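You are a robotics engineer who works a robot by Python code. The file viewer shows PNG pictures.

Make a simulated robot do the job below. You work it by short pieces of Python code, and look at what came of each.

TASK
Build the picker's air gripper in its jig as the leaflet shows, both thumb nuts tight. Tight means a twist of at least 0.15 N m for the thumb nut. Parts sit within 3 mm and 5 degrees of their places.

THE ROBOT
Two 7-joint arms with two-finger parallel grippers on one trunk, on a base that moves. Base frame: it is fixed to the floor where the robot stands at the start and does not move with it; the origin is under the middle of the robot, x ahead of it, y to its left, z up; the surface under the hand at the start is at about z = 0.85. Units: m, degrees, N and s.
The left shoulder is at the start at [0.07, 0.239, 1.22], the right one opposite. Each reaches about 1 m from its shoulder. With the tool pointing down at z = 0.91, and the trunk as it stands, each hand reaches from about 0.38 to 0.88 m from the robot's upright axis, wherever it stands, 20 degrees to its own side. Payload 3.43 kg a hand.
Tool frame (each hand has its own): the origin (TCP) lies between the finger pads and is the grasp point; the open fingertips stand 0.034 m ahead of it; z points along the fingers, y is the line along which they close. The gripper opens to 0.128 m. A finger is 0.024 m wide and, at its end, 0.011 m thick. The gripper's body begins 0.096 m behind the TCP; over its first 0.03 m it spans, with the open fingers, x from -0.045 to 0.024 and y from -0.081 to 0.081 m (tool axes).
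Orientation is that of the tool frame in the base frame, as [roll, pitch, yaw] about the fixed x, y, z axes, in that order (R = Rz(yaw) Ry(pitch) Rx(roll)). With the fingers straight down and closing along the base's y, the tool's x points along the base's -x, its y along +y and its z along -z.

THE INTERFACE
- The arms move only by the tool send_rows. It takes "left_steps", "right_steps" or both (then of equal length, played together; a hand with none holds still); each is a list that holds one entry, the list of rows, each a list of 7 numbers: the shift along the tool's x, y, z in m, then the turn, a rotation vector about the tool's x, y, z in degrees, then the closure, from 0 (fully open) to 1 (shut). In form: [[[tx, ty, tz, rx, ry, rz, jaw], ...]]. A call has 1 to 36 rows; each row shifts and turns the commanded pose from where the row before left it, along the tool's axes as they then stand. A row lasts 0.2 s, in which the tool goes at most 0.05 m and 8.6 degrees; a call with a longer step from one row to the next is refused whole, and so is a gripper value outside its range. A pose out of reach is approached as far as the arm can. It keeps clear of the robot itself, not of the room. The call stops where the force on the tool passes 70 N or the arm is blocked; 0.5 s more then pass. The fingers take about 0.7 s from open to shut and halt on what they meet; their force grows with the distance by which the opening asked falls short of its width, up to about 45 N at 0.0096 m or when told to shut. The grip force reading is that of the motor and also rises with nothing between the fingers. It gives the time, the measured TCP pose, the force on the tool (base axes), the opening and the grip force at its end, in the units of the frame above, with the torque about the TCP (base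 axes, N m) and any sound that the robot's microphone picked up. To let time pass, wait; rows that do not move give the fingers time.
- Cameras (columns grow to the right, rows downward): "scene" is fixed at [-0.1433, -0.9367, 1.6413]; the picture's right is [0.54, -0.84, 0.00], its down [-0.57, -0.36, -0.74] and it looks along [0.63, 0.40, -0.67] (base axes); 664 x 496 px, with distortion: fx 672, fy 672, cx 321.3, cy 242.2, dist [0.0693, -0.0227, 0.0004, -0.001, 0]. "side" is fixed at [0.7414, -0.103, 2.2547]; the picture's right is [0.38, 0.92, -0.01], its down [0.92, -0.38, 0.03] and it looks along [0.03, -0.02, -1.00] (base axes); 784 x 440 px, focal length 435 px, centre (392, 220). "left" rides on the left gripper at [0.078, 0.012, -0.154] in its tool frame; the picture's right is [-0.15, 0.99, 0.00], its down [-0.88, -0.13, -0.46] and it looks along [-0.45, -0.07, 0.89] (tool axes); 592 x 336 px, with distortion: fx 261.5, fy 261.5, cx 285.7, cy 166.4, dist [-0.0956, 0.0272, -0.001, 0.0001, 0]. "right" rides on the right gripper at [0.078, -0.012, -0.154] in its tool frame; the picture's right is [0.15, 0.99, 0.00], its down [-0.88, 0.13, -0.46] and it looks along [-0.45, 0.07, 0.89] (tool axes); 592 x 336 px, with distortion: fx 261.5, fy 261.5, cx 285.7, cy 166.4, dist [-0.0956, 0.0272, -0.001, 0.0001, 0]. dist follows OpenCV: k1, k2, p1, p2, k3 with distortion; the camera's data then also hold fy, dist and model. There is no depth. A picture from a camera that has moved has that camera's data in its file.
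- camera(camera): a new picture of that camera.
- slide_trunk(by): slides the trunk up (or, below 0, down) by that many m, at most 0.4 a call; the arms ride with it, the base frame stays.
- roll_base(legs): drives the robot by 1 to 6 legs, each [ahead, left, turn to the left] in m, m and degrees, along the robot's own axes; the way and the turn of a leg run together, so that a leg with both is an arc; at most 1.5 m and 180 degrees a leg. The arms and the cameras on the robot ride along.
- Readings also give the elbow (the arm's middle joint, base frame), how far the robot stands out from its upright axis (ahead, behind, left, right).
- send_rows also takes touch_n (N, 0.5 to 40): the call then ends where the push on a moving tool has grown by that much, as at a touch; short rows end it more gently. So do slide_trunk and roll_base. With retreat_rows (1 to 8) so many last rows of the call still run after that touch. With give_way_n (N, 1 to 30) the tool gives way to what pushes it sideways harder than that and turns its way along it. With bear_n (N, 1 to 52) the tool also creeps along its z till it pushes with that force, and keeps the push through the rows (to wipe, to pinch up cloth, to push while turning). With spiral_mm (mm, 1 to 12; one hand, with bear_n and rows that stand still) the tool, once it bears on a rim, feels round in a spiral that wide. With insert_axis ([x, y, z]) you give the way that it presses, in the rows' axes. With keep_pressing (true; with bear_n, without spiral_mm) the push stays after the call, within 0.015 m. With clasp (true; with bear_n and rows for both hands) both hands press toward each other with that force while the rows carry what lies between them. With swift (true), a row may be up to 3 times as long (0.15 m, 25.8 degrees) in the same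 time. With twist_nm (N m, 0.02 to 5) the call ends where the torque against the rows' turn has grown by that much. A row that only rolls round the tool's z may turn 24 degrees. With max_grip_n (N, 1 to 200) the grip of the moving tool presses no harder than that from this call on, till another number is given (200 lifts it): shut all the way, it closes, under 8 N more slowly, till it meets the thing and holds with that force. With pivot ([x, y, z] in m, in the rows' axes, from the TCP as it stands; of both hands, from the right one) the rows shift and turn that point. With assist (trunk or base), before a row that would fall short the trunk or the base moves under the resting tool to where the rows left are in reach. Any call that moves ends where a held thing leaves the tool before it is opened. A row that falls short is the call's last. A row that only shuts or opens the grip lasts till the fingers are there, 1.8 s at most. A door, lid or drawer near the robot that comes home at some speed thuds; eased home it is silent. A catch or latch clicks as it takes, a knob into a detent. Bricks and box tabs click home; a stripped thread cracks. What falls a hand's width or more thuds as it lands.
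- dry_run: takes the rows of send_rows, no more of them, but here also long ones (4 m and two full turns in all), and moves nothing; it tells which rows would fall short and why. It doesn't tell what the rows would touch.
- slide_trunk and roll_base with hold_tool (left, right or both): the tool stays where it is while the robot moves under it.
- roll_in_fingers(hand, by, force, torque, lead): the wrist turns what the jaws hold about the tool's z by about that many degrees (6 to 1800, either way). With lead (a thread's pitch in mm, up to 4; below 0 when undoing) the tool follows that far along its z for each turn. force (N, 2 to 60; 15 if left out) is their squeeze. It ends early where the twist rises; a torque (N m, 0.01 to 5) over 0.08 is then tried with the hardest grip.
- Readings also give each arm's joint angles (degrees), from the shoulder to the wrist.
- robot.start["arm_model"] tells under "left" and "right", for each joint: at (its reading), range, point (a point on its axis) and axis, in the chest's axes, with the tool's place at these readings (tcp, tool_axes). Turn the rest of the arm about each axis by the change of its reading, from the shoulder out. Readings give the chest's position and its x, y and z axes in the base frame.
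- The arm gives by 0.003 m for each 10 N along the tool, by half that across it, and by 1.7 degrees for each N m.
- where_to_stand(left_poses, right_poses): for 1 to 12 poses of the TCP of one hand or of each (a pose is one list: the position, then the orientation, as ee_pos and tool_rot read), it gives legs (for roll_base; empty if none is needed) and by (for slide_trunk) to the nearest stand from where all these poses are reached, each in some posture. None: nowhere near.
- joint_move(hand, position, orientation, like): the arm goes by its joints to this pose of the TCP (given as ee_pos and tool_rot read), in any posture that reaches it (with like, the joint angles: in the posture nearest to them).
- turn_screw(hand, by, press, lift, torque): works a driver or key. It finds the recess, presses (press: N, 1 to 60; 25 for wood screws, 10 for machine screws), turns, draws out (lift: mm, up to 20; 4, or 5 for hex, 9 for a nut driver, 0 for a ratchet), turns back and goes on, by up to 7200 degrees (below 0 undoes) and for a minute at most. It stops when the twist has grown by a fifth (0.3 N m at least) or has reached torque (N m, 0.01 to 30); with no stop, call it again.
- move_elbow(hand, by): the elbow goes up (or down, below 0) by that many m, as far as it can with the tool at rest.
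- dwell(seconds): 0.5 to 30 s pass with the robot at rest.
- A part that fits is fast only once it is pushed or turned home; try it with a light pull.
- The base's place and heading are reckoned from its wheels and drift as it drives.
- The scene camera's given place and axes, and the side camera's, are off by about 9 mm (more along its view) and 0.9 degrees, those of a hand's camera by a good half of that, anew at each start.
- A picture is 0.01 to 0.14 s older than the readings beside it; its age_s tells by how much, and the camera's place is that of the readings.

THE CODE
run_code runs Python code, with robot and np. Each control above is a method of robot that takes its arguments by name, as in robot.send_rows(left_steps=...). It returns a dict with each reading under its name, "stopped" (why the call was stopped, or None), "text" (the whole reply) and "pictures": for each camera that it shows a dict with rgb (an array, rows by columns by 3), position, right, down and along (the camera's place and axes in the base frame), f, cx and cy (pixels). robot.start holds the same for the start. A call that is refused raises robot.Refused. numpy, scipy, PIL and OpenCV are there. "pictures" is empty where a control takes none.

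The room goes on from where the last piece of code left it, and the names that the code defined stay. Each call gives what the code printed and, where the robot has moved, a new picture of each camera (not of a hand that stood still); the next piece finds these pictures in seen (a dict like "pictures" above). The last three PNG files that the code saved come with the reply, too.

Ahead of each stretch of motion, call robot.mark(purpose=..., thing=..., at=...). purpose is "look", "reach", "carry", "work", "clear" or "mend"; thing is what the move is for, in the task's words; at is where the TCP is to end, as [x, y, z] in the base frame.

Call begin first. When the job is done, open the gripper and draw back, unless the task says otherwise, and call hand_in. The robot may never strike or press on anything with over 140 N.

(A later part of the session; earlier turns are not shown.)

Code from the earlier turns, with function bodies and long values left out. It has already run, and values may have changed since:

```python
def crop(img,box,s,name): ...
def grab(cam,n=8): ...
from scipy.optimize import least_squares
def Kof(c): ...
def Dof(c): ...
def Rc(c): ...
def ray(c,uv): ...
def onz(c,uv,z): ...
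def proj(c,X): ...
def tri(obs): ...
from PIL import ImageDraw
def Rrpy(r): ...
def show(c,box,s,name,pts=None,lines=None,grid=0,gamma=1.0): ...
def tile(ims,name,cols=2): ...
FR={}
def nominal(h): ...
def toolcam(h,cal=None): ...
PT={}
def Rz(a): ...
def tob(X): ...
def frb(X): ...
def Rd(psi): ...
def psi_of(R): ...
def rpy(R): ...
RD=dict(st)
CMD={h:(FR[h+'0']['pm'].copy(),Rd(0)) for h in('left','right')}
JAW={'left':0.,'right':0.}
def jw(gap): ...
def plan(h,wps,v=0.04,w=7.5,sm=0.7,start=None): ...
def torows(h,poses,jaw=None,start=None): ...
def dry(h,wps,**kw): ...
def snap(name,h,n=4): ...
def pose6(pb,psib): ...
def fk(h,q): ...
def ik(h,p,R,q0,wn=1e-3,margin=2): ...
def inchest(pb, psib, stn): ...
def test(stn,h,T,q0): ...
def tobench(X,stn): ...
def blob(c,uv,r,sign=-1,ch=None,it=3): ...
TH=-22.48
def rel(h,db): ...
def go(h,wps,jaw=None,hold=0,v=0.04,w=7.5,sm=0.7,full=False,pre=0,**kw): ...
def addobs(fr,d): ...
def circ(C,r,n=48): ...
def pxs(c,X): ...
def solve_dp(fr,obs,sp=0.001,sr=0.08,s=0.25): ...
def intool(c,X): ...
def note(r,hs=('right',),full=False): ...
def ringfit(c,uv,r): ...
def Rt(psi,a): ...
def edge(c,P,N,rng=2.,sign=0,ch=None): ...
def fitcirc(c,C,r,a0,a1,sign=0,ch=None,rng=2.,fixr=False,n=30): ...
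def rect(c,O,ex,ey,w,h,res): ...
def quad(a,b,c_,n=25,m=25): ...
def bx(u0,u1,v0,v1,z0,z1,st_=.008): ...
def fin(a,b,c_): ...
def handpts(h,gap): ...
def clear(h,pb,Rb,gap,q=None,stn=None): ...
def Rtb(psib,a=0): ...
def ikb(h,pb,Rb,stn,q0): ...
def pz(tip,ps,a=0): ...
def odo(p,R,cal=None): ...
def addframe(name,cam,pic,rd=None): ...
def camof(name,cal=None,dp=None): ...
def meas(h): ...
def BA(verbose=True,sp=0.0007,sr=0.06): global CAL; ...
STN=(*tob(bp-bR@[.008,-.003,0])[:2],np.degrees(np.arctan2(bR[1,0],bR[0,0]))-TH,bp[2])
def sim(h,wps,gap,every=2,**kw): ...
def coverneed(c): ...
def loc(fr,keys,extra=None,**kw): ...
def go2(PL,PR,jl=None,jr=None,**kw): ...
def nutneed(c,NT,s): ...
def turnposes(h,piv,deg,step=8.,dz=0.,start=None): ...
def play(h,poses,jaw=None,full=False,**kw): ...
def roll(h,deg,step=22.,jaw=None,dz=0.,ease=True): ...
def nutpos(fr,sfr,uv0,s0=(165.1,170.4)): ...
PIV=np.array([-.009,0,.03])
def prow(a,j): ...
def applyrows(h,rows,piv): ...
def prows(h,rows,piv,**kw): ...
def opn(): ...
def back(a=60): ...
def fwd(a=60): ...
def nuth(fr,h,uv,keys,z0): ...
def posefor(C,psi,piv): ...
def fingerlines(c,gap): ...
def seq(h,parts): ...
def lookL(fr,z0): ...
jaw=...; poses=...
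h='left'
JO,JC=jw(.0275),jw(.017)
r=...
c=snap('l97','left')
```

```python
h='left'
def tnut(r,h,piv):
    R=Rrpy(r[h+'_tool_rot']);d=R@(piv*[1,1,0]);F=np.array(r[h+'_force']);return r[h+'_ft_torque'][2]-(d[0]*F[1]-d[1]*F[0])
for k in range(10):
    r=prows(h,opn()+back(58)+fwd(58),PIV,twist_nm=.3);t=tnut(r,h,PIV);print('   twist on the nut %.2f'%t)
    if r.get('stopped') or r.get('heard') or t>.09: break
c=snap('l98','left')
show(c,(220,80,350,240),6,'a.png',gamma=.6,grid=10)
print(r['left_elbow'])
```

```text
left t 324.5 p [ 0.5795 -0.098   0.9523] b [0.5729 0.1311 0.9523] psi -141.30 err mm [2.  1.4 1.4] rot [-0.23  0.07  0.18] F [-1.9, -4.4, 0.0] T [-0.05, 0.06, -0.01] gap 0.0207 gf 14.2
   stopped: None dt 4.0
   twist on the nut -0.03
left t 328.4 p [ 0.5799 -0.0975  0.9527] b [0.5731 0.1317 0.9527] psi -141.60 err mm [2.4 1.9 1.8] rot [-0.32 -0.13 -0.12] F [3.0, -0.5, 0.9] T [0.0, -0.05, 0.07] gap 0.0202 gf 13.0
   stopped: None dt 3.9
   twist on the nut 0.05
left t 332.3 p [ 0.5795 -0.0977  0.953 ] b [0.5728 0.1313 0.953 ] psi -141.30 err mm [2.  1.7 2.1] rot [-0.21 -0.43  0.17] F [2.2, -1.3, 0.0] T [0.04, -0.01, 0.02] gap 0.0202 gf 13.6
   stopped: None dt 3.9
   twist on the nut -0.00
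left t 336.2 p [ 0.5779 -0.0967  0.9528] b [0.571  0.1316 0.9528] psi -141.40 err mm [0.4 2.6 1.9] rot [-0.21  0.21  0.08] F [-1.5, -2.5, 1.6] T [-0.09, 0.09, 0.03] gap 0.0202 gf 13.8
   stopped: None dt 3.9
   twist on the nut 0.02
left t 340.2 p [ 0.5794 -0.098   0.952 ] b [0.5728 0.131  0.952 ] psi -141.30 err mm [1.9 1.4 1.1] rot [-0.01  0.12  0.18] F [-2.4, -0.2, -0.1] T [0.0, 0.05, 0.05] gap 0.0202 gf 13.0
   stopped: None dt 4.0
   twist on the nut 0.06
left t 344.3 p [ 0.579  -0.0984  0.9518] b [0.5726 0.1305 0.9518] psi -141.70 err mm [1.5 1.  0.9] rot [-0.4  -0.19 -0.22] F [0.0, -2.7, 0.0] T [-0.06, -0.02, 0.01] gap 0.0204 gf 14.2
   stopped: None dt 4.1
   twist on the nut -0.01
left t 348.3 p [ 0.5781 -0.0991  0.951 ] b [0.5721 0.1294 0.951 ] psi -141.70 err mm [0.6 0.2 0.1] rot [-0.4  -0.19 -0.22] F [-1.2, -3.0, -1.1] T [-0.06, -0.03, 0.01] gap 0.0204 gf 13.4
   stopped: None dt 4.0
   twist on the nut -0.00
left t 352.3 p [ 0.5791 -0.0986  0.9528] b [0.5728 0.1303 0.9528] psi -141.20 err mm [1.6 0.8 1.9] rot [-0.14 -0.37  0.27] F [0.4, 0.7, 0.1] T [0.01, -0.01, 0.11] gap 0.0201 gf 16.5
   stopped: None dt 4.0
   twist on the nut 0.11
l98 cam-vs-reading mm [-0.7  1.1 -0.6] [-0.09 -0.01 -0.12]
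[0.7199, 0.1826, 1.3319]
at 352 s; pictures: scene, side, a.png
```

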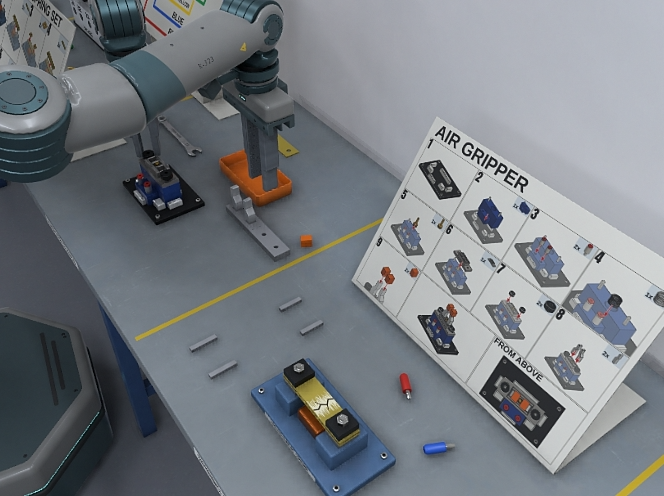

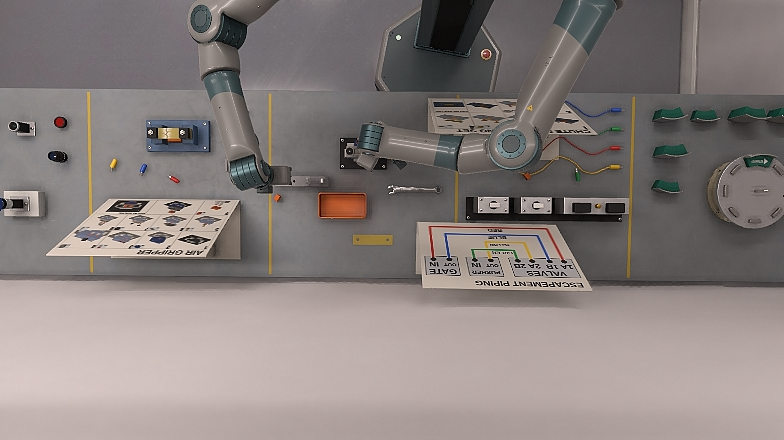

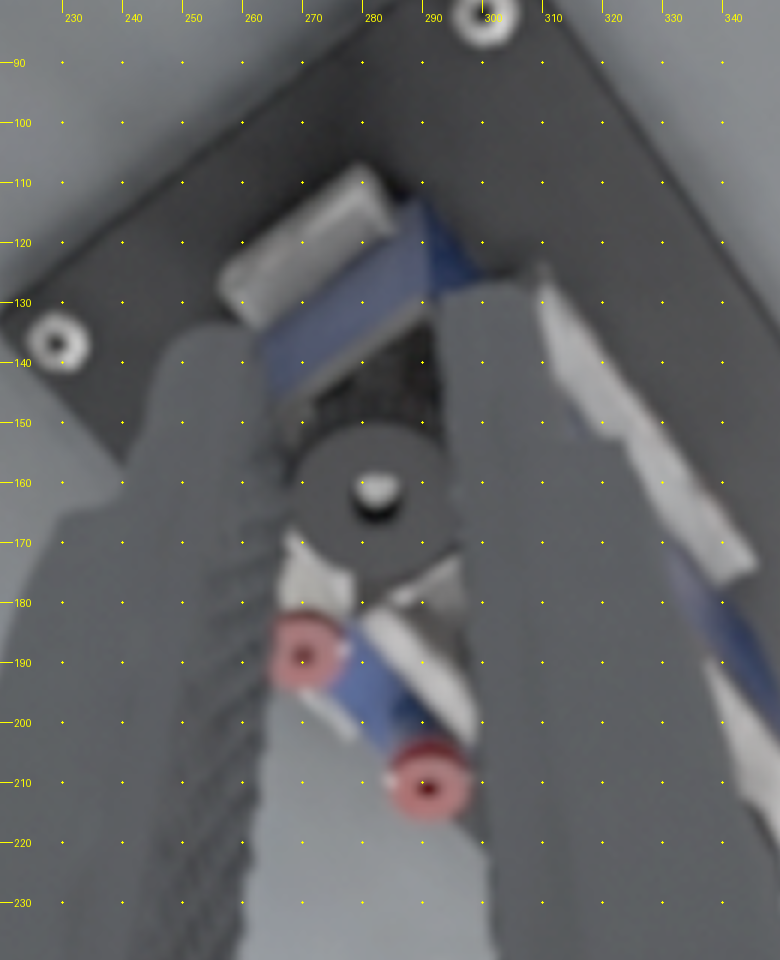

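```python
h='left'
JH=jw(.012)
r=prows(h,opn()+back(58)+[prow(0,JH)]+[prow(8,JH)]*4+[prow(0,JH)],PIV,twist_nm=.5);t=tnut(r,h,PIV);print('   twist %.2f'%t);tot=32
while not r.get('stopped') and not r.get('heard') and t<.26 and tot<57:
    r=prows(h,[prow(4.3,JH)]*2+[prow(0,JH)],PIV,twist_nm=.3);t=tnut(r,h,PIV);tot+=8.6;print('   twist %.2f at %.0f'%(t,tot))
c=snap('l99','left')
show(c,(220,80,350,240),6,'a.png',gamma=.6,grid=10)
```

```text
left t 356.0 p [ 0.576  -0.0952  0.9522] b [0.5686 0.1323 0.9522] psi -115.20 err mm [1.6 1.7 1.3] rot [-0.3   0.11  0.28] F [-1.8, -2.0, -0.4] T [-0.02, -0.02, 0.21] gap 0.0199 gf 35.7
   stopped: None dt 3.7
   twist 0.22
left t 356.8 p [ 0.5767 -0.0959  0.9528] b [0.5695 0.1319 0.9528] psi -123.70 err mm [1.1 1.6 1.9] rot [-0.25  0.01  0.38] F [-1.1, -1.4, -0.3] T [-0.1, -0.03, 0.23] gap 0.0199 gf 34.8
   stopped: None dt 0.8
   twist 0.23 at 41
left t 357.6 p [ 0.578  -0.0969  0.9525] b [0.5712 0.1314 0.9525] psi -132.10 err mm [1.4 1.4 1.6] rot [-0.24  0.04  0.58] F [-0.7, -0.1, 0.8] T [-0.09, 0.02, 0.27] gap 0.0199 gf 35.4
   stopped: None dt 0.8
   twist 0.27 at 49
l99 cam-vs-reading mm [-0.7 -0.   0.4] [-0.03 -0.08  0.26]
at 358 s; pictures: scene, left, side, a.png
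```

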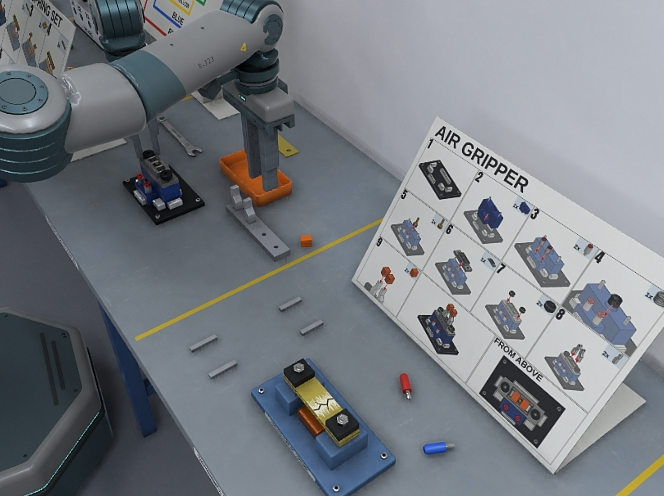

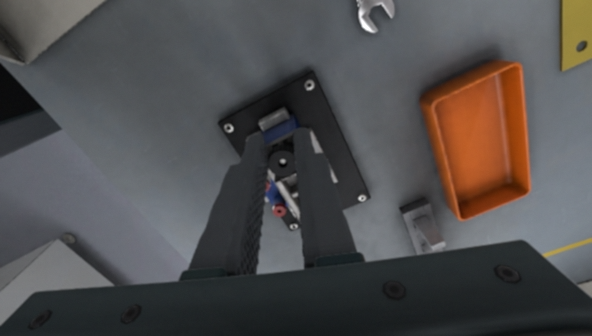

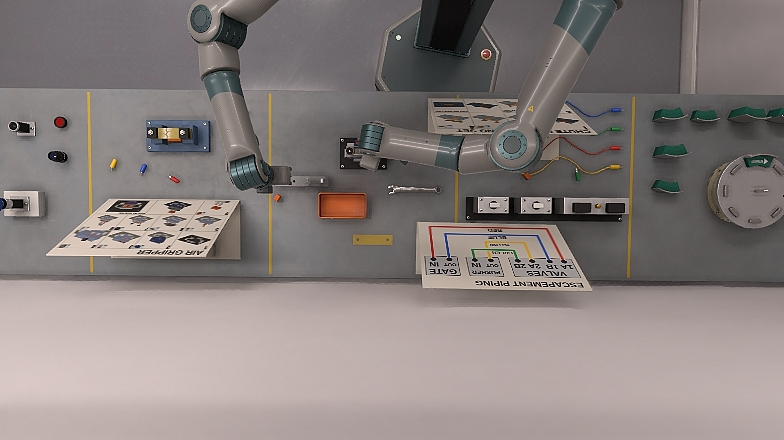

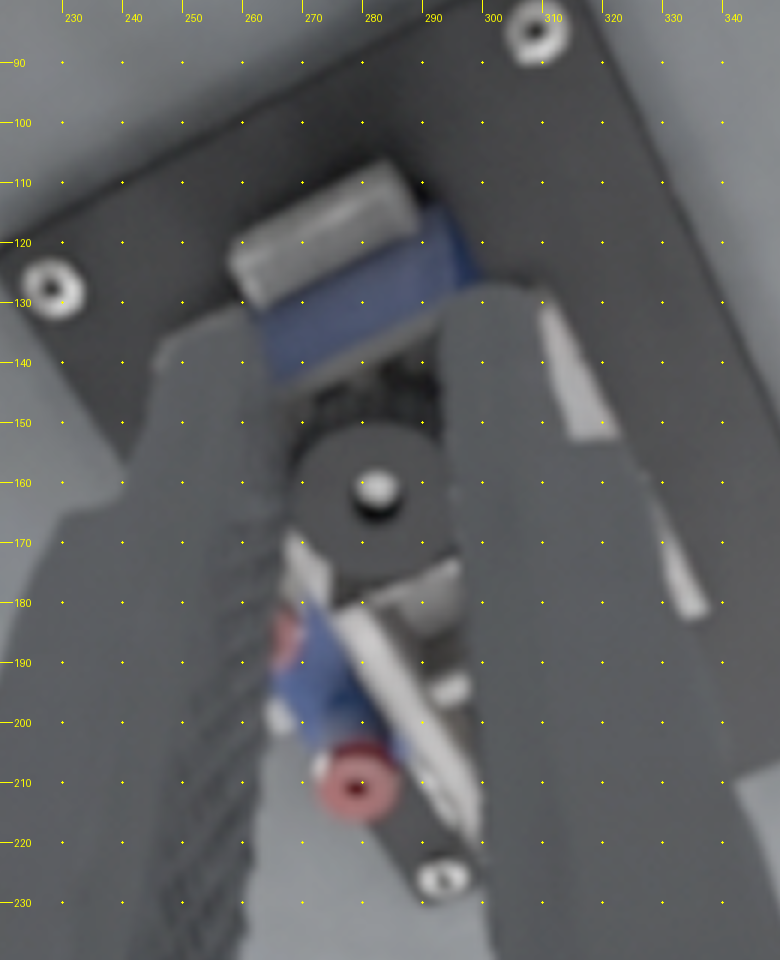

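```python
P1=frb([.7103,-.1915,.8655]);P2=frb([.636,.605,.8655])
ims=[]
for fr in FR:
    if fr[0] in 'rl' and fr not in('left0','right0'):
        cc=camof(fr)
        for nm,P in(('p1',P1),('p2',P2)):
            d=(P-cc['position'])@cc['along']
            if d<.05: continue
            uv=proj(cc,P)[0]
            if 8<uv[0]<584 and 2<uv[1]<240 and d<.36:
                x,y=int(uv[0]),int(uv[1]);px=cc['rgb'][max(0,y-3):y+4,x-3:x+4].reshape(-1,3).mean(0)
                if px[0]>1.5*px[2]:
                    print(fr,nm,np.round(uv),round(d,3),tob(cc['position']));im=show(cc,(x-22,y-22,x+22,y+22),8,None,gamma=.7,grid=10);ImageDraw.Draw(im).text((150,330),fr+nm);ims.append(im)
tile(ims[:16],'a.png',4)
show(camof('r79'),(20,130,150,230),9,'b.png')
show(camof('s96'),(355,255,570,430),5,'c.png')
```

```text
r2 p1 [375. 216.] 0.244 [ 0.8802 -0.2254  1.062 ]
r3 p1 [ 54. 200.] 0.312 [0.4886 0.0757 1.1223]
r4 p1 [ 19. 224.] 0.266 [0.4903 0.075  1.0717]
r5 p1 [ 21. 224.] 0.266 [0.4903 0.0731 1.0722]
r6 p1 [212. 197.] 0.228 [ 0.575  -0.1463  1.0565]
r7 p1 [212. 194.] 0.228 [ 0.5768 -0.1459  1.058 ]
r8 p1 [ 33. 234.] 0.301 [0.4532 0.089  1.0933]
r9 p1 [ 29. 237.] 0.295 [0.4546 0.0888 1.088 ]
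r13 p1 [255. 203.] 0.23 [ 0.5755 -0.1837  1.0564]
r15 p1 [ 51. 238.] 0.298 [0.4565 0.0622 1.0894]
r22 p1 [ 43. 208.] 0.295 [0.4891 0.0744 1.1034]
r23 p1 [ 37. 213.] 0.286 [0.489  0.0736 1.0942]
r24 p1 [ 36. 213.] 0.286 [0.4892 0.0738 1.0942]
r28 p1 [ 69. 177.] 0.331 [0.4514 0.075  1.1042]
r29 p1 [ 67. 179.] 0.327 [0.4527 0.0742 1.0999]
r30 p1 [ 57. 187.] 0.313 [0.4539 0.0743 1.0843]
r31 p1 [ 59. 185.] 0.315 [0.4532 0.075  1.0836]
r32 p1 [521. 223.] 0.258 [ 0.5804 -0.4626  1.0701]
r33 p1 [540. 238.] 0.239 [ 0.5789 -0.4661  1.0484]
r34 p1 [542. 239.] 0.237 [ 0.5805 -0.4654  1.0463]
r36 p1 [ 84. 204.] 0.316 [0.488  0.0373 1.1241]
r37 p1 [ 81. 207.] 0.309 [0.4892 0.036  1.1162]
r38 p1 [ 79. 208.] 0.307 [0.4892 0.0374 1.1144]
r46 p1 [571.  13.] 0.212 [0.647  0.0527 1.1174]
r79 p1 [243. 144.] 0.332 [ 0.5782 -0.1571  1.1746]
l88 p1 [  8. 210.] 0.287 [0.4942 0.1162 1.0974]
l89 p1 [  9. 211.] 0.287 [0.4945 0.1171 1.0966]
at 358 s; pictures: a.png, b.png, c.png
```

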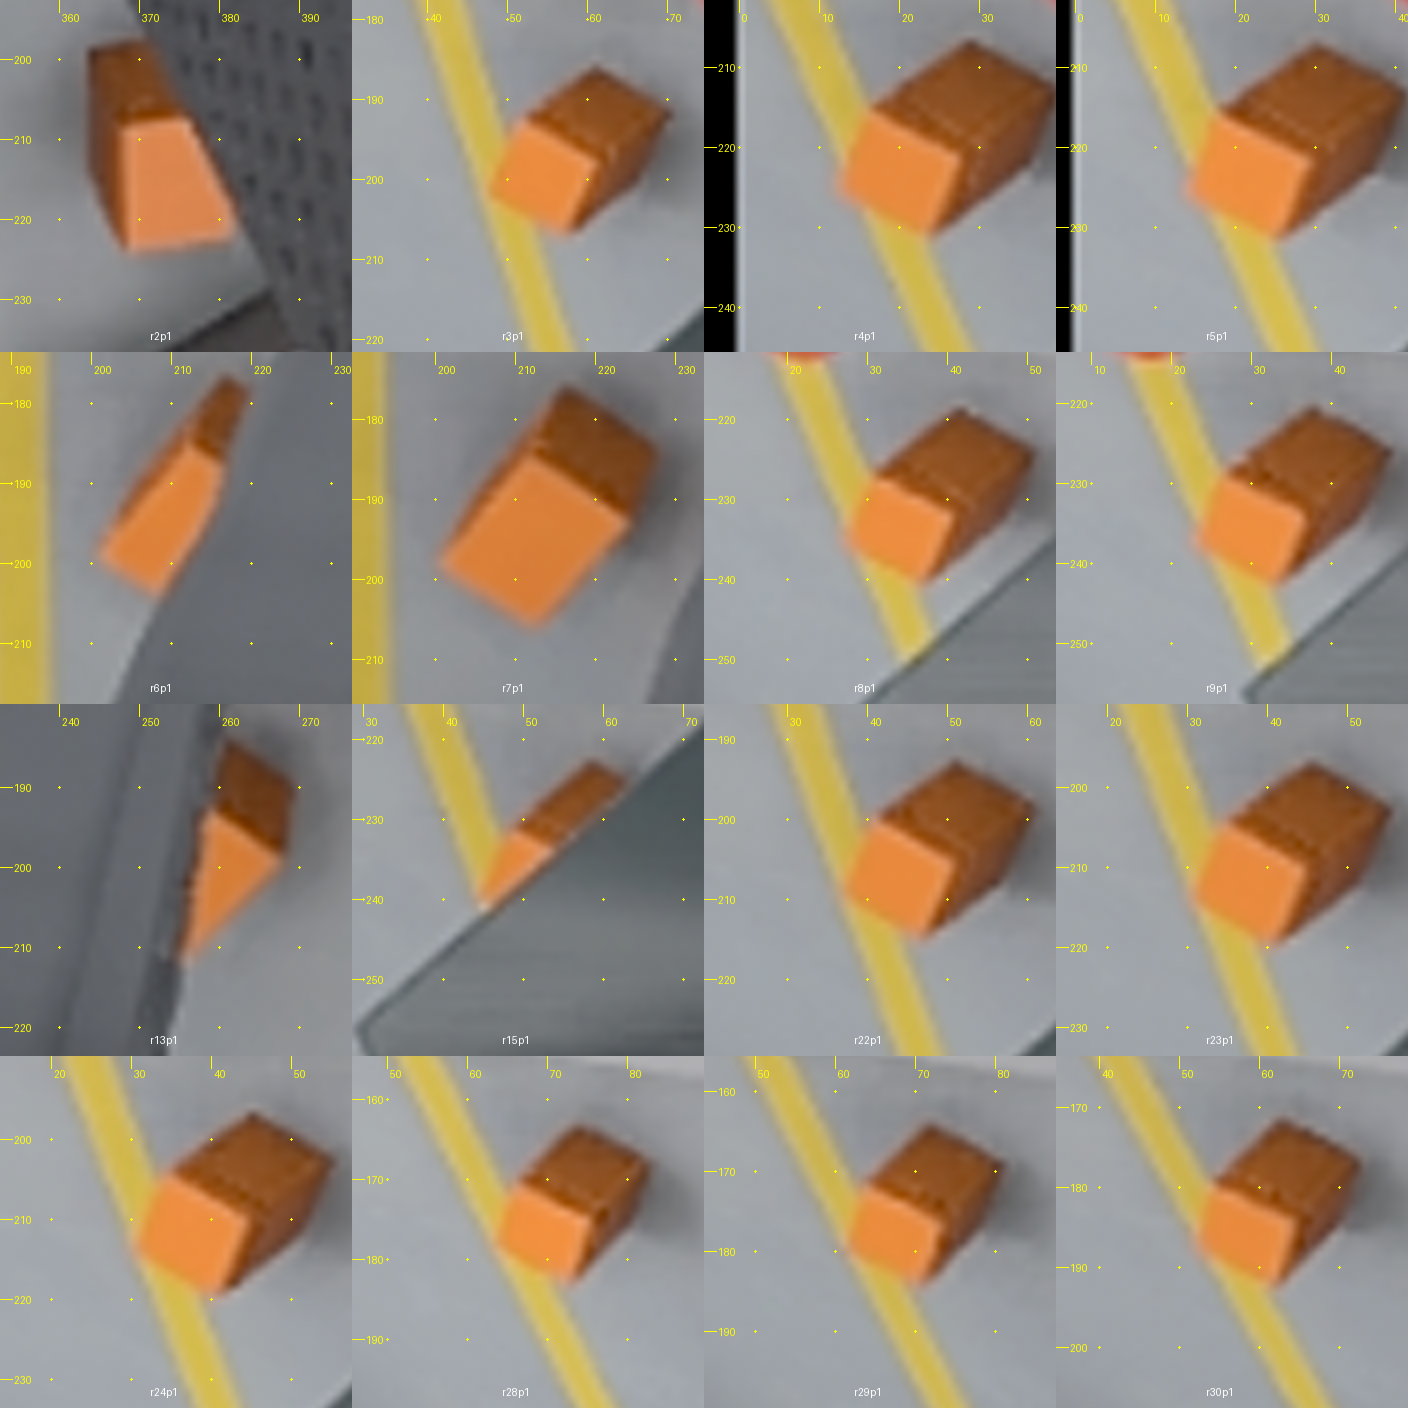

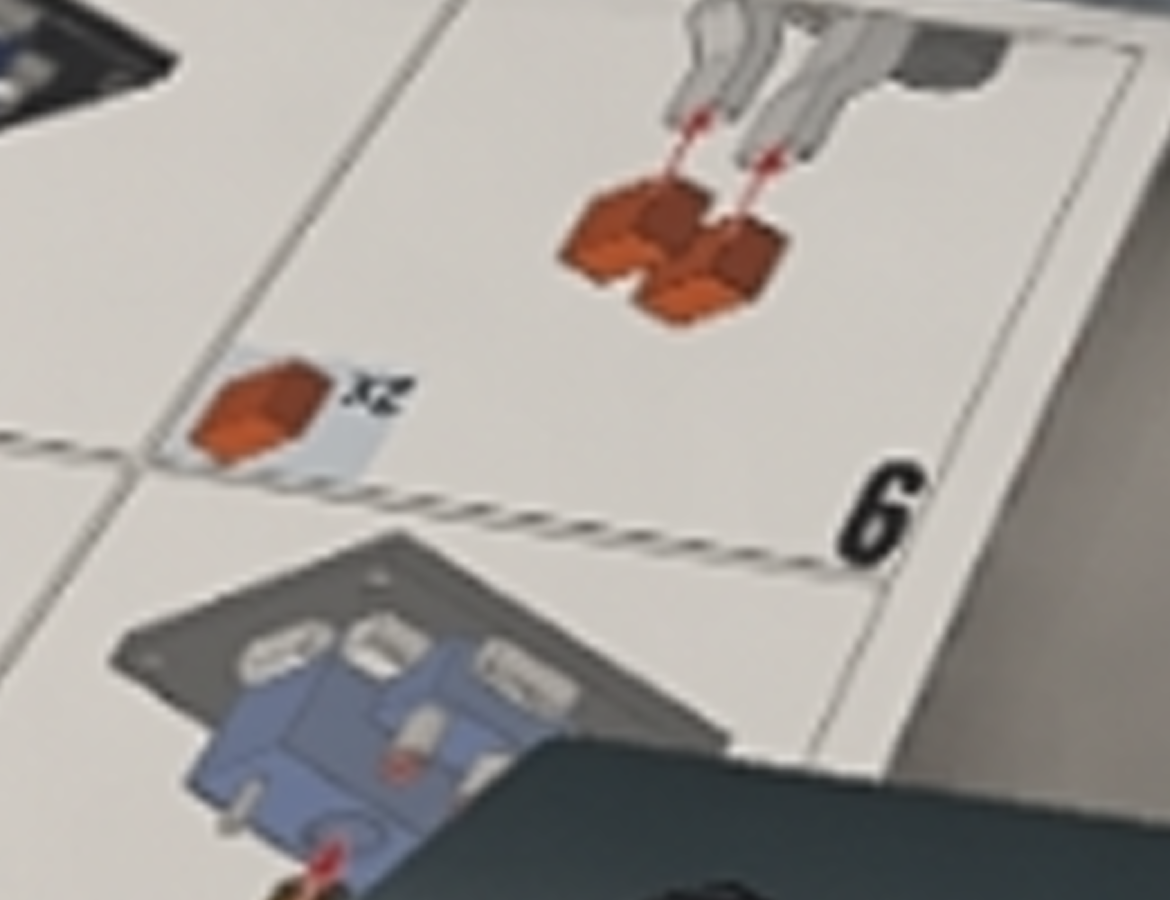

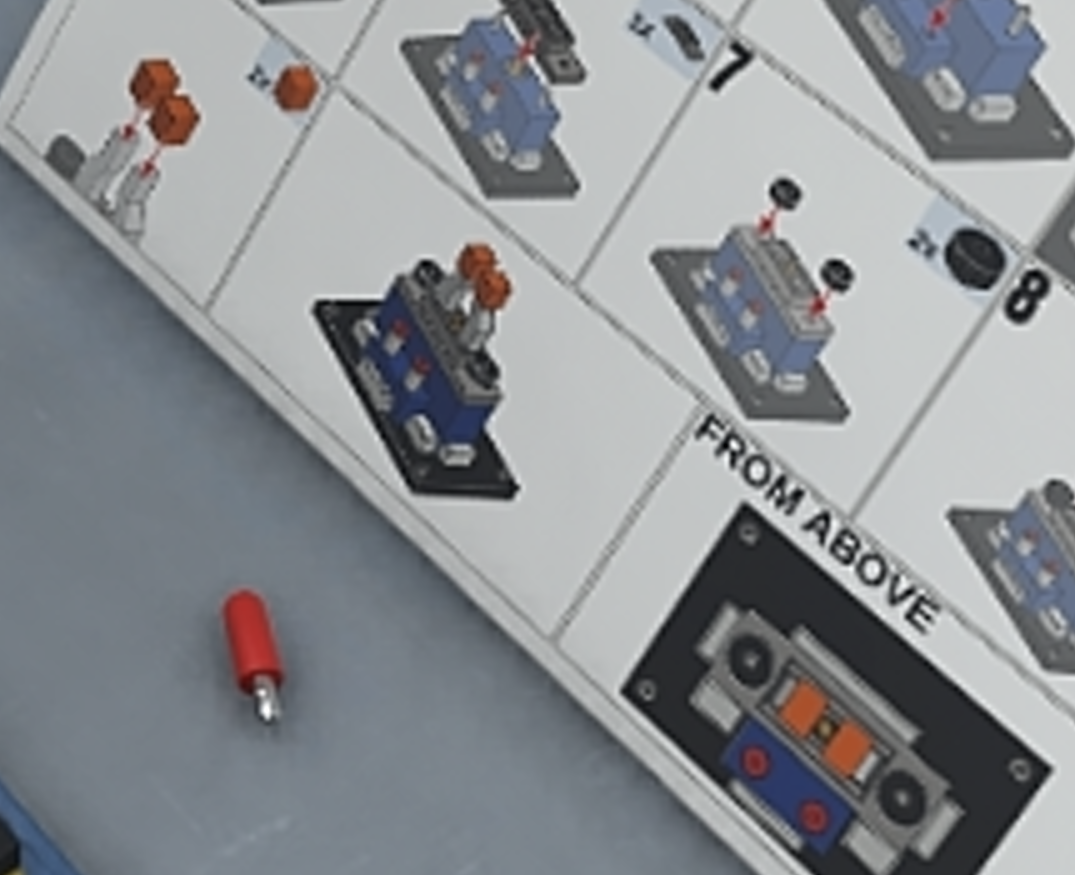

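```python
def boxpts(x):
    u,v,ztop,yaw,L,W,H=x
    Q=np.array([[a*L/2,b*W/2,-k*H] for k in(0,1) for a,b in((1,1),(-1,1),(-1,-1),(1,-1))])@Rz(yaw).T+[u,v,ztop]
    return np.array([frb(q) for q in Q])
EDG=[(0,1),(1,2),(2,3),(3,0),(4,5),(5,6),(6,7),(7,4),(0,4),(1,5),(2,6),(3,7)]
def boxlines(c,x):
    P=proj(c,boxpts(x));return [P[list(e)] for e in EDG]
c7=camof('r7')
top=[(211.8,184.8),(224,193),(212,206.5),(200.3,198.3)]
for z in(.8655,.868): print(z,[tob(onz(c7,t,z)) for t in top])
obs={'r7':{2:(211.8,184.8),1:(224,193),0:(212,206.5),3:(200.3,198.3),6:(216.3,175.8),5:(227.8,184)},
     'r3':{2:(52,192.3),1:(61.5,197.5),0:(57.5,207),3:(47.5,202),6:(61.2,185.8),5:(70.5,191.8),4:(66.3,200.5)},
     'r22':{2:(40.5,200.3),1:(50.8,205.3),0:(47,215),3:(36.8,209.8),6:(51,192.8),5:(61,198.3)}}
def res(x,obs): return np.concatenate([(proj(camof(f),boxpts(x))[list(o)]-np.array(list(o.values()))).ravel() for f,o in obs.items()])
s=least_squares(lambda x:res(x,obs),[.7103,-.1915,.8655,-20,.0195,.013,.015],x_scale=[1e-3]*3+[1]+[1e-3]*3);PAD1=s.x;print(np.round(s.x,4),np.std(s.fun))
ims=[]
for fr in('r2','r7','r3','r32','r33','r46','l88','r79'):
    cc=camof(fr);x,y=proj(cc,frb(PAD1[:3]))[0].astype(int);ims.append(show(cc,(x-22,y-22,x+22,y+22),8,None,gamma=.7,lines=boxlines(cc,PAD1)))
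tile(ims,'a.png',4)
ims=[show(camof(f),b,8,None,gamma=.7,grid=10) for f,b in(('l70',(220,0,290,40)),('l81',(210,0,280,40)))]
addframe('d99','side',grab('side'))
ims+=[show(camof(f),(505,155,555,195),11,None,gamma=.8,grid=10) for f in('d99','side0')]
tile(ims,'b.png',2)
```

```text
0.8655 [array([ 0.7003, -0.1919,  0.8655]), array([ 0.707 , -0.181 ,  0.8655]), array([ 0.7233, -0.1913,  0.8655]), array([ 0.7161, -0.2019,  0.8655])]
0.868 [array([ 0.6987, -0.1913,  0.868 ]), array([ 0.7053, -0.1806,  0.868 ]), array([ 0.7214, -0.1907,  0.868 ]), array([ 0.7143, -0.2012,  0.868 ])]
[  0.7118  -0.1919   0.8639 -31.6134   0.0191   0.0129   0.0159] 0.5742354544379039
at 358 s; pictures: a.png, b.png
```

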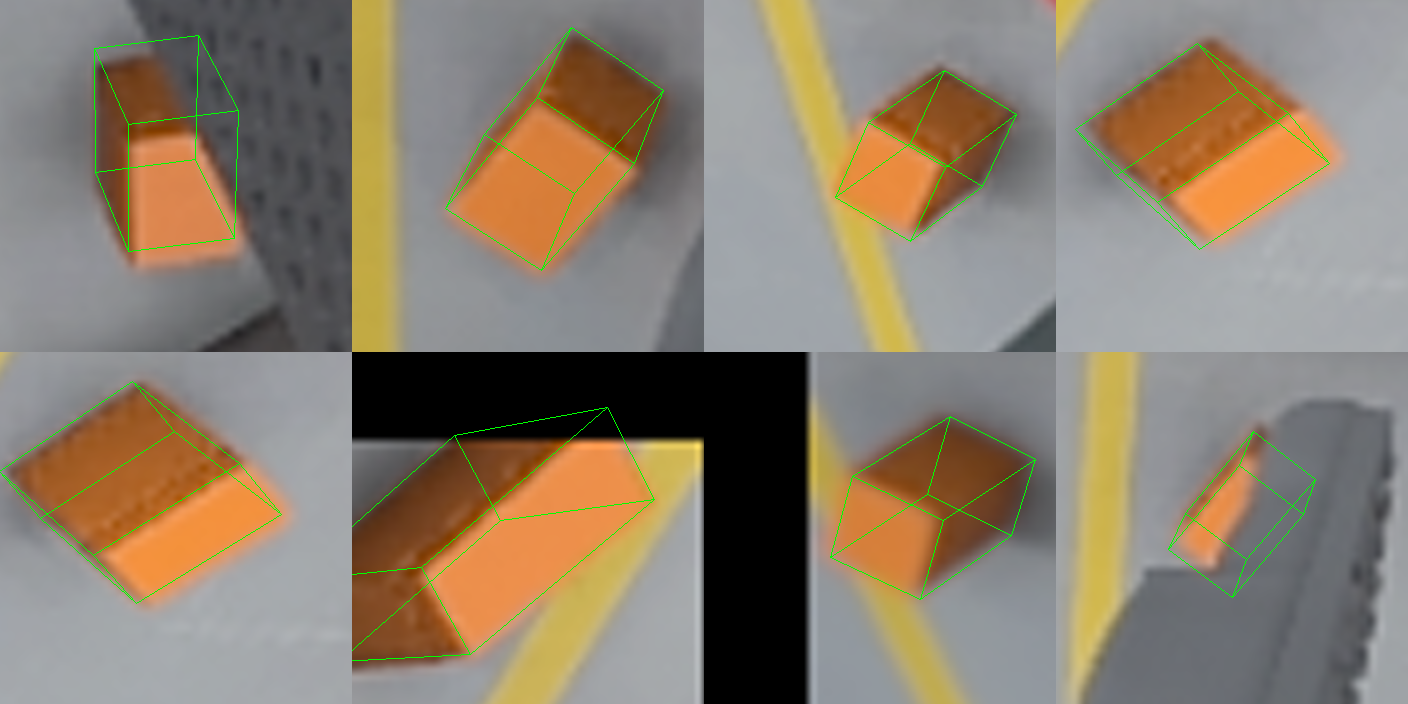

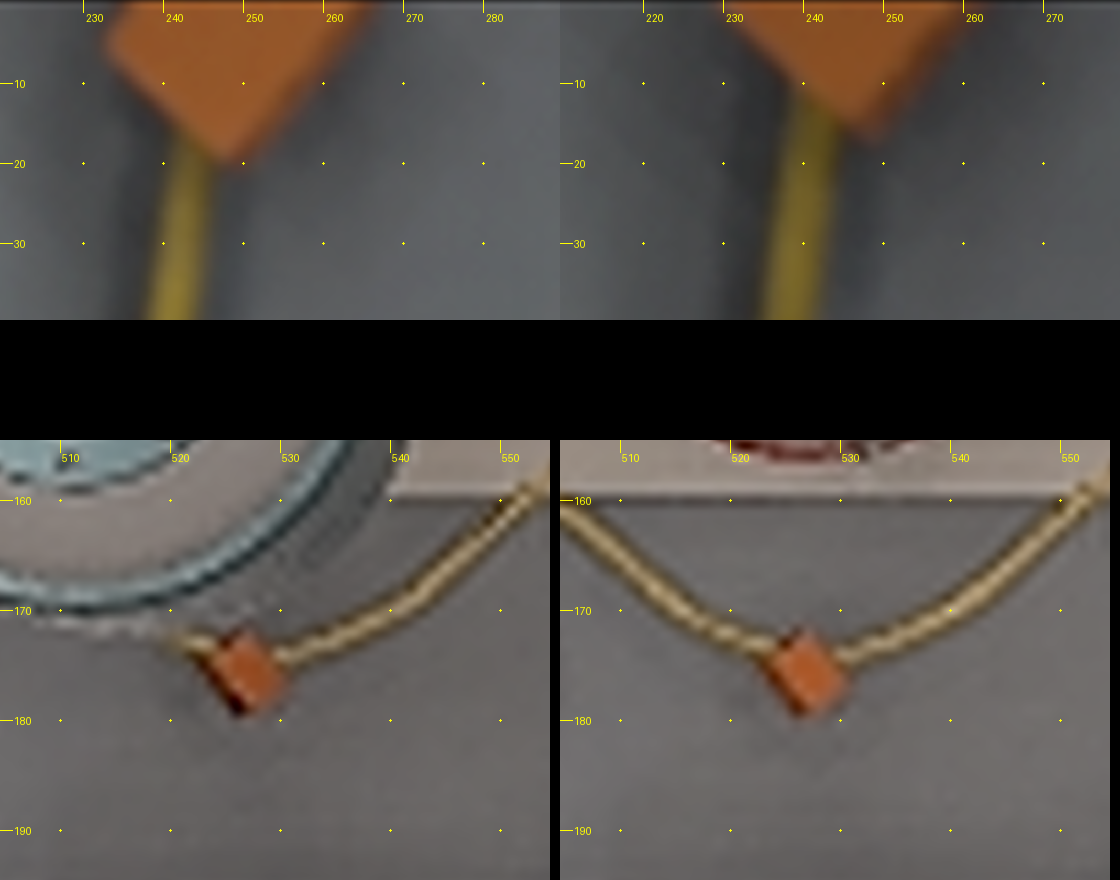

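```python
c=camof('l70');A,B_,C_=[tob(onz(c,p,.8655)) for p in((232.5,5.5),(247.5,20.2),(263,0))]
print(A,B_,C_,np.linalg.norm(A-B_));d=(C_-B_);d/=np.linalg.norm(d);yaw=np.degrees(np.arctan2(d[1],d[0]));print(yaw,np.degrees(np.arctan2((A-B_)[1],(A-B_)[0])))
ctr=(A+B_)/2+d*.00955;print(ctr, tob(onz(camof('side0'),(527.3,175.7),.8655)))
PAD2=np.array([ctr[0],ctr[1],.8655,yaw,.0191,.0129,.0159])
q0=np.array([72.6,43.3,-106.3,109.6,66.9,-68.4,-7.1])
for pb in(yaw-90,yaw-270):
    for z in(1.03,.98,.93,.89):
        Rb=Rz(-TH)@Rd(pb+TH);q=q0.copy();P=np.array([ctr[0],ctr[1],z])
        q[6]+=pb+90;q,e=ikb('left',P,Rb,STN,q);print(round(pb),z,'e%.0f'%e,clear('left',P,Rb,.034,q,STN))
ims=[]
for fr,box in(('r79',(315,95,395,150)),('l88',(45,165,135,225)),('r74',(335,170,400,250)),('r72',(335,170,400,250))):
    ims.append(show(camof(fr),box,10,None,gamma=.7,grid=10))
tile(ims,'a.png',2)
```

```text
[0.6229 0.6044 0.8655] [0.6309 0.5941 0.8655] [0.6435 0.6044 0.8655] 0.013078254482710504
39.36034620483223 127.7163149730759
[0.6343 0.6053 0.8655] [0.6354 0.6048 0.8655]
-51 1.03 e0 chute 29 valve 54 | arm  q [  82.   59. -103.  120.   76.  -75.   23.] elbow [0.51 0.91 1.36]
-51 0.98 e0 chute 12 valve 36 | arm chute 95 q [  78.   57. -106.  116.   72.  -70.   23.] elbow [0.52 0.9  1.34]
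-51 0.93 e0 chute 11 valve 31 | arm chute 59 q [  73.   55. -108.  112.   68.  -65.   23.] elbow [0.52 0.89 1.32]
-51 0.89 e0 chute 25 valve 31 | arm chute 35 q [  70.   53. -109.  108.   65.  -62.   23.] elbow [0.52 0.87 1.3 ]
-231 1.03 e0 chute 29 valve 54 | arm  q [  82.   59. -103.  120.   76.  -75. -157.] elbow [0.51 0.91 1.36]
-231 0.98 e0 chute 25 valve 36 | arm chute 94 q [  78.   57. -106.  116.   72.  -70. -157.] elbow [0.52 0.9  1.34]
-231 0.93 e0 chute 32 valve 31 | arm chute 59 q [  73.   55. -108.  112.   68.  -65. -157.] elbow [0.52 0.89 1.32]
-231 0.89 e0 chute 37 valve 31 | arm chute 35 q [  70.   53. -109.  108.   65.  -62. -157.] elbow [0.52 0.87 1.3 ]
at 358 s; pictures: a.png
```

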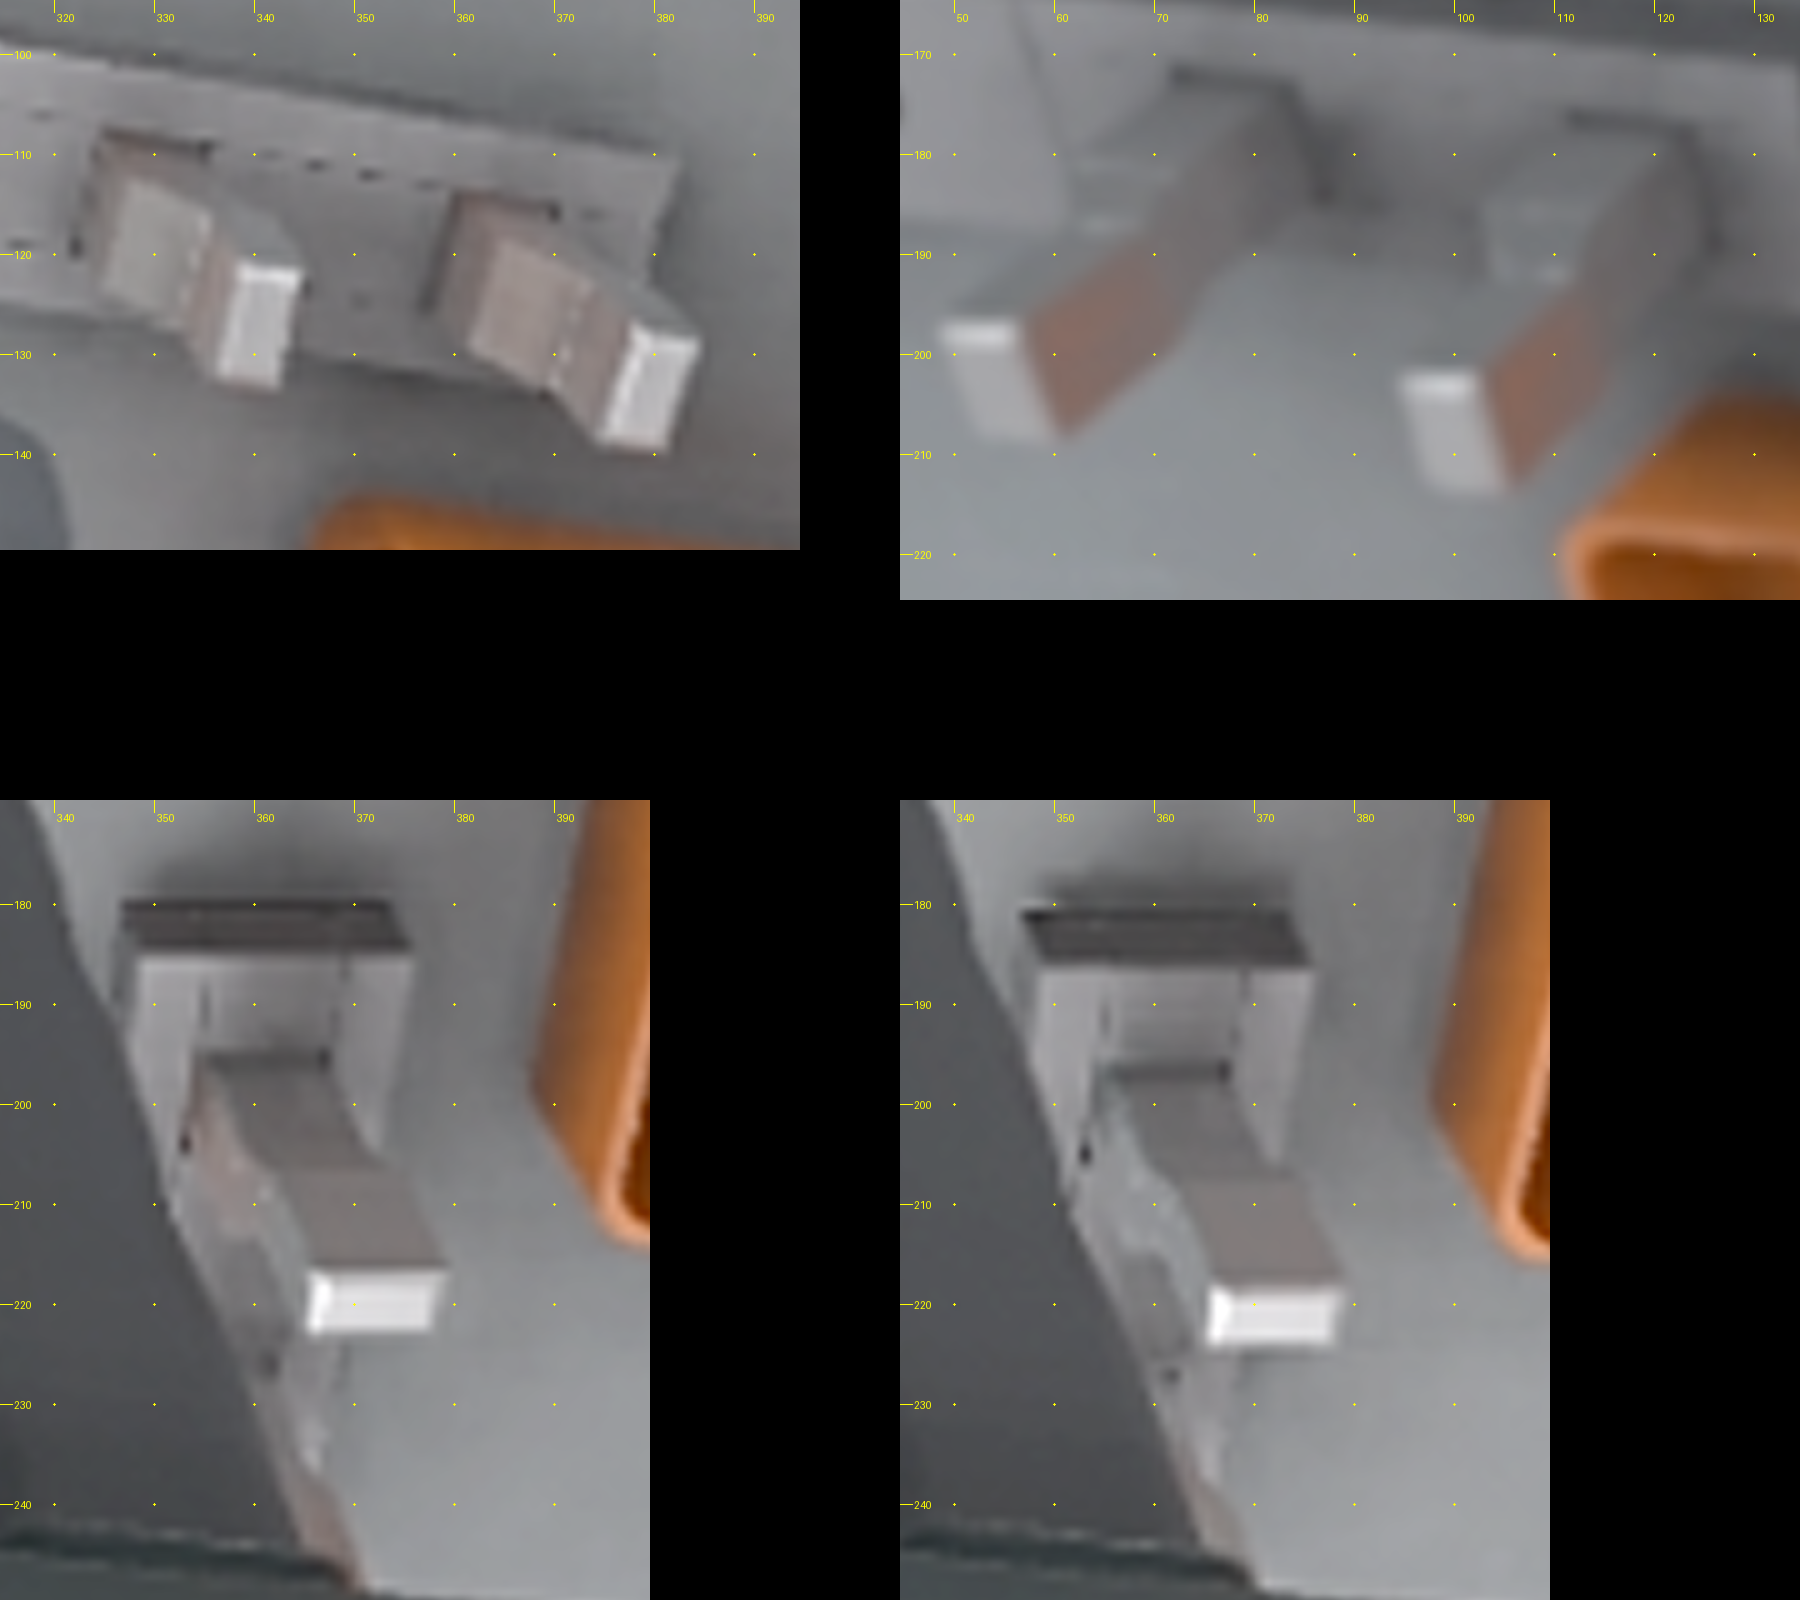

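```python
p,R=CMD['left']
up=(p+frb([0,.002,.04]),R)
wP=[(frb([.61,.18,1.04]),-100+TH),(frb([.652,.30,1.06]),-90+TH),(frb([.652,.56,1.05]),-90+TH),(frb([.648,.603,.99]),-82+TH,.025),(frb([.642,.605,.93]),-62+TH,.018)]
PLs=plan('left',wP,start=up)
q=np.array(RD['left_joint angles'])
for i,(p_,R_) in enumerate(PLs):
    Rb=Rz(-TH)@R_;q,e=ikb('left',tob(p_),Rb,STN,q);print(i,np.round(tob(p_),3),round(psi_of(R_)-TH),'e%.0f'%e,clear('left',tob(p_),Rb,.034,q,STN))
wJ=[(frb([.657,-.06,1.0]),-72+TH),(frb([.657,-.0433,.965]),-90+TH,.015)]
PRs=plan('right',wJ);print(len(PLs),len(PRs))
print(robot.dry_run(right_steps=[torows('right',PRs)])['text'])
```

```text
0 [0.577 0.139 0.999] -109 e0 chute 76 | arm  q [  85.   -6. -111.   84.   88.  -69.   -7.] elbow [0.61 0.45 1.36]
1 [0.592 0.159 1.017] -105 e0 chute 83 | arm  q [  87.   -3. -111.   86.   89.  -69.   -4.] elbow [0.62 0.47 1.37]
2 [0.609 0.186 1.036] -100 e0 chute 69 | arm  q [  89.    1. -110.   89.   90.  -70.   -2.] elbow [0.63 0.5  1.39]
3 [0.624 0.22  1.046] -97 e0 chute 51 | arm  q [  90.    6. -110.   93.   90.  -70.    1.] elbow [0.63 0.54 1.4 ]
4 [0.637 0.257 1.053] -94 e0 chute 49 | arm  q [  92.   11. -111.   96.   90.  -70.    2.] elbow [0.64 0.57 1.41]
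5 [0.647 0.294 1.057] -91 e0 chute 58 | arm  q [  92.   15. -111.  100.   89.  -70.    3.] elbow [0.64 0.61 1.41]
6 [0.651 0.333 1.058] -90 e0 chute 62 | arm  q [  93.   20. -112.  103.   88.  -69.    3.] elbow [0.63 0.65 1.42]
7 [0.652 0.373 1.057] -90 e0 chute 61 valve 81 | arm  q [  94.   25. -113.  107.   87.  -69.    2.] elbow [0.63 0.69 1.42]
8 [0.652 0.412 1.056] -90 e0 chute 60 valve 69 | arm  q [  94.   31. -114.  110.   86.  -68.    0.] elbow [0.62 0.72 1.42]
9 [0.652 0.452 1.054] -90 e0 chute 59 valve 68 | arm  q [  95.   36. -116.  113.   85.  -68.   -2.] elbow [0.61 0.76 1.42]
10 [0.652 0.492 1.053] -90 e0 chute 58 valve 66 | arm  q [  95.   41. -117.  115.   84.  -67.   -5.] elbow [0.59 0.8  1.42]
11 [0.652 0.53  1.05 ] -90 e0 chute 56 valve 64 | arm  q [  96.   46. -118.  116.   83.  -67.   -9.] elbow [0.57 0.83 1.42]
12 [0.651 0.56  1.041] -89 e0 chute 50 valve 56 | arm  q [  96.   50. -119.  117.   82.  -66.  -11.] elbow [0.56 0.85 1.42]
13 [0.65  0.578 1.024] -87 e0 chute 42 valve 40 | arm  q [  94.   52. -120.  116.   80.  -65.  -10.] elbow [0.55 0.86 1.41]
14 [0.649 0.592 1.004] -84 e0 chute 38 valve 26 | arm  q [  92.   53. -121.  115.   78.  -63.   -8.] elbow [0.54 0.87 1.4 ]
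15 [0.647 0.601 0.985] -80 e0 chute 36 valve 22 | arm chute 107 q [  90.   53. -122.  114.   76.  -62.   -5.] elbow [0.54 0.88 1.39]
16 [0.646 0.604 0.967] -74 e0 chute 33 valve 21 | arm chute 93 q [  88.   53. -122.  113.   74.  -60.    1.] elbow [0.54 0.87 1.38]
17 [0.644 0.604 0.95 ] -69 e0 chute 35 valve 19 | arm chute 80 q [  86.   53. -121.  112.   73.  -59.    7.] elbow [0.54 0.87 1.37]
18 [0.643 0.605 0.936] -64 e0 chute 41 valve 20 | arm chute 71 q [  84.   52. -121.  111.   72.  -58.   11.] elbow [0.54 0.87 1.36]
19 [0.642 0.605 0.93 ] -62 e0 chute 37 valve 21 | arm chute 67 q [  83.   52. -121.  111.   71.  -58.   13.] elbow [0.54 0.87 1.35]
20 14
every row is in reach
at 358 s; pictures: scene, side
```

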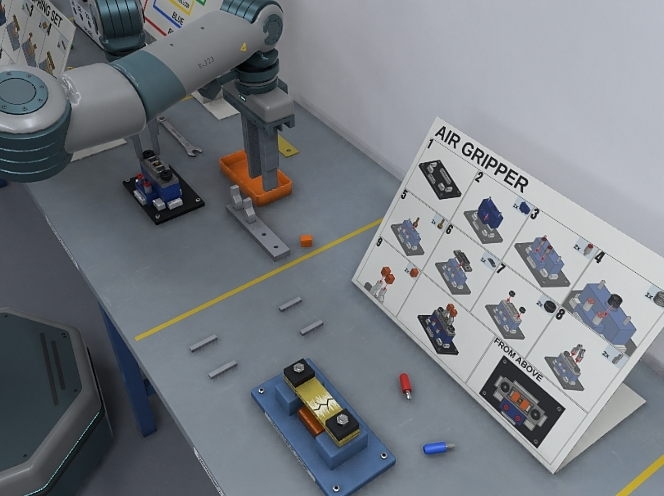

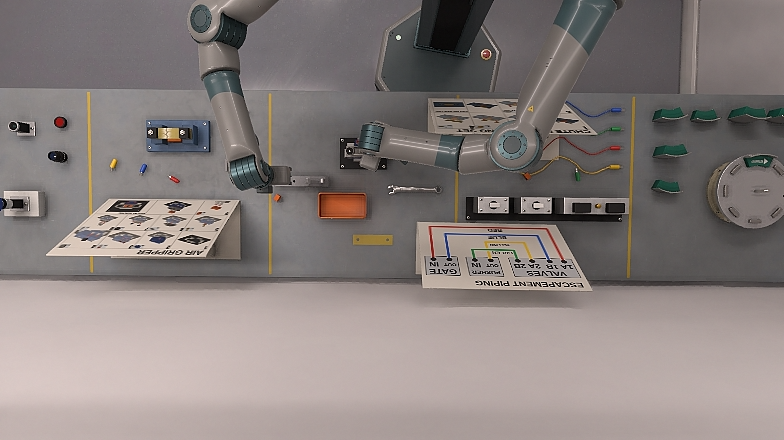

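```python
h='left'
p,R=CMD[h];up=p+frb([0,.002,.03])
robot.mark(purpose='clear',thing='left thumb nut',at=[float(x) for x in up])
r=go(h,[(up,R,.015)],jaw=jw(.034),pre=1,sm=.3)
wP=[(frb([.61,.18,1.04]),-100+TH),(frb([.652,.30,1.06]),-90+TH),(frb([.650,.56,1.05]),-90+TH),(frb([.644,.603,.99]),-82+TH,.025),(frb([.637,.605,.93]),-62+TH,.018)]
PLs=plan('left',wP);PRs=[CMD['right']]*4+plan('right',wJ)
robot.mark(purpose='reach',thing='jaw',at=[float(x) for x in wJ[-1][0]])
r=go2(PLs,PRs,jr=jw(.028))
print(r.get('stopped'),r['left_elbow'],r['right_elbow'],r['right_joint angles'])
c=snap('r100','right');cl=snap('l100','left');addframe('s100','scene',grab('scene'))
show(c,(230,70,340,200),8,'a.png',gamma=.7,grid=10)
show(cl,(230,90,330,180),9,'b.png',gamma=.7,grid=10,lines=boxlines(cl,PAD2))
```

```text
left t 359.1 p [ 0.5782 -0.0944  0.9818] b [0.5703 0.1338 0.9818] psi -132.50 err mm [0.8 2.1 0.9] rot [-0.17 -0.03  0.18] F [0.5, 0.1, -0.3] T [-0.03, 0.01, 0.0] gap 0.034 gf 0.1
left t 364.3 p [0.8218 0.3186 0.9298] b [0.6376 0.6086 0.9298] psi -84.30 err mm [ 1.9  3.1 -0.2] rot [-0.23  0.06  0.18] F [-1.1, 0.1, 0.0] T [0.02, 0.02, -0.01] gap 0.034 gf 0.0
right t 364.3 p [ 0.592  -0.2879  0.966 ] b [ 0.6571 -0.0396  0.966 ] psi -111.90 err mm [1.5 3.3 1. ] rot [-0.17  0.15  0.58] F [0.1, 0.0, 0.9] T [-0.01, 0.0, -0.02] gap 0.0279 gf 0.0
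None [0.8211, 0.6081, 1.3564] [0.2582, -0.2863, 1.1774] [46.0, 38.9, -49.4, 89.5, 56.8, -97.5, 115.2]
r100 cam-vs-reading mm [ 0.9 -0.2 -1.7] [ 0.36 -0.03  0.01]
l100 cam-vs-reading mm [-0.5 -0.3  0.4] [ 0.03 -0.1  -0.19]
at 364 s; pictures: scene, right, left, side, a.png, b.png
```

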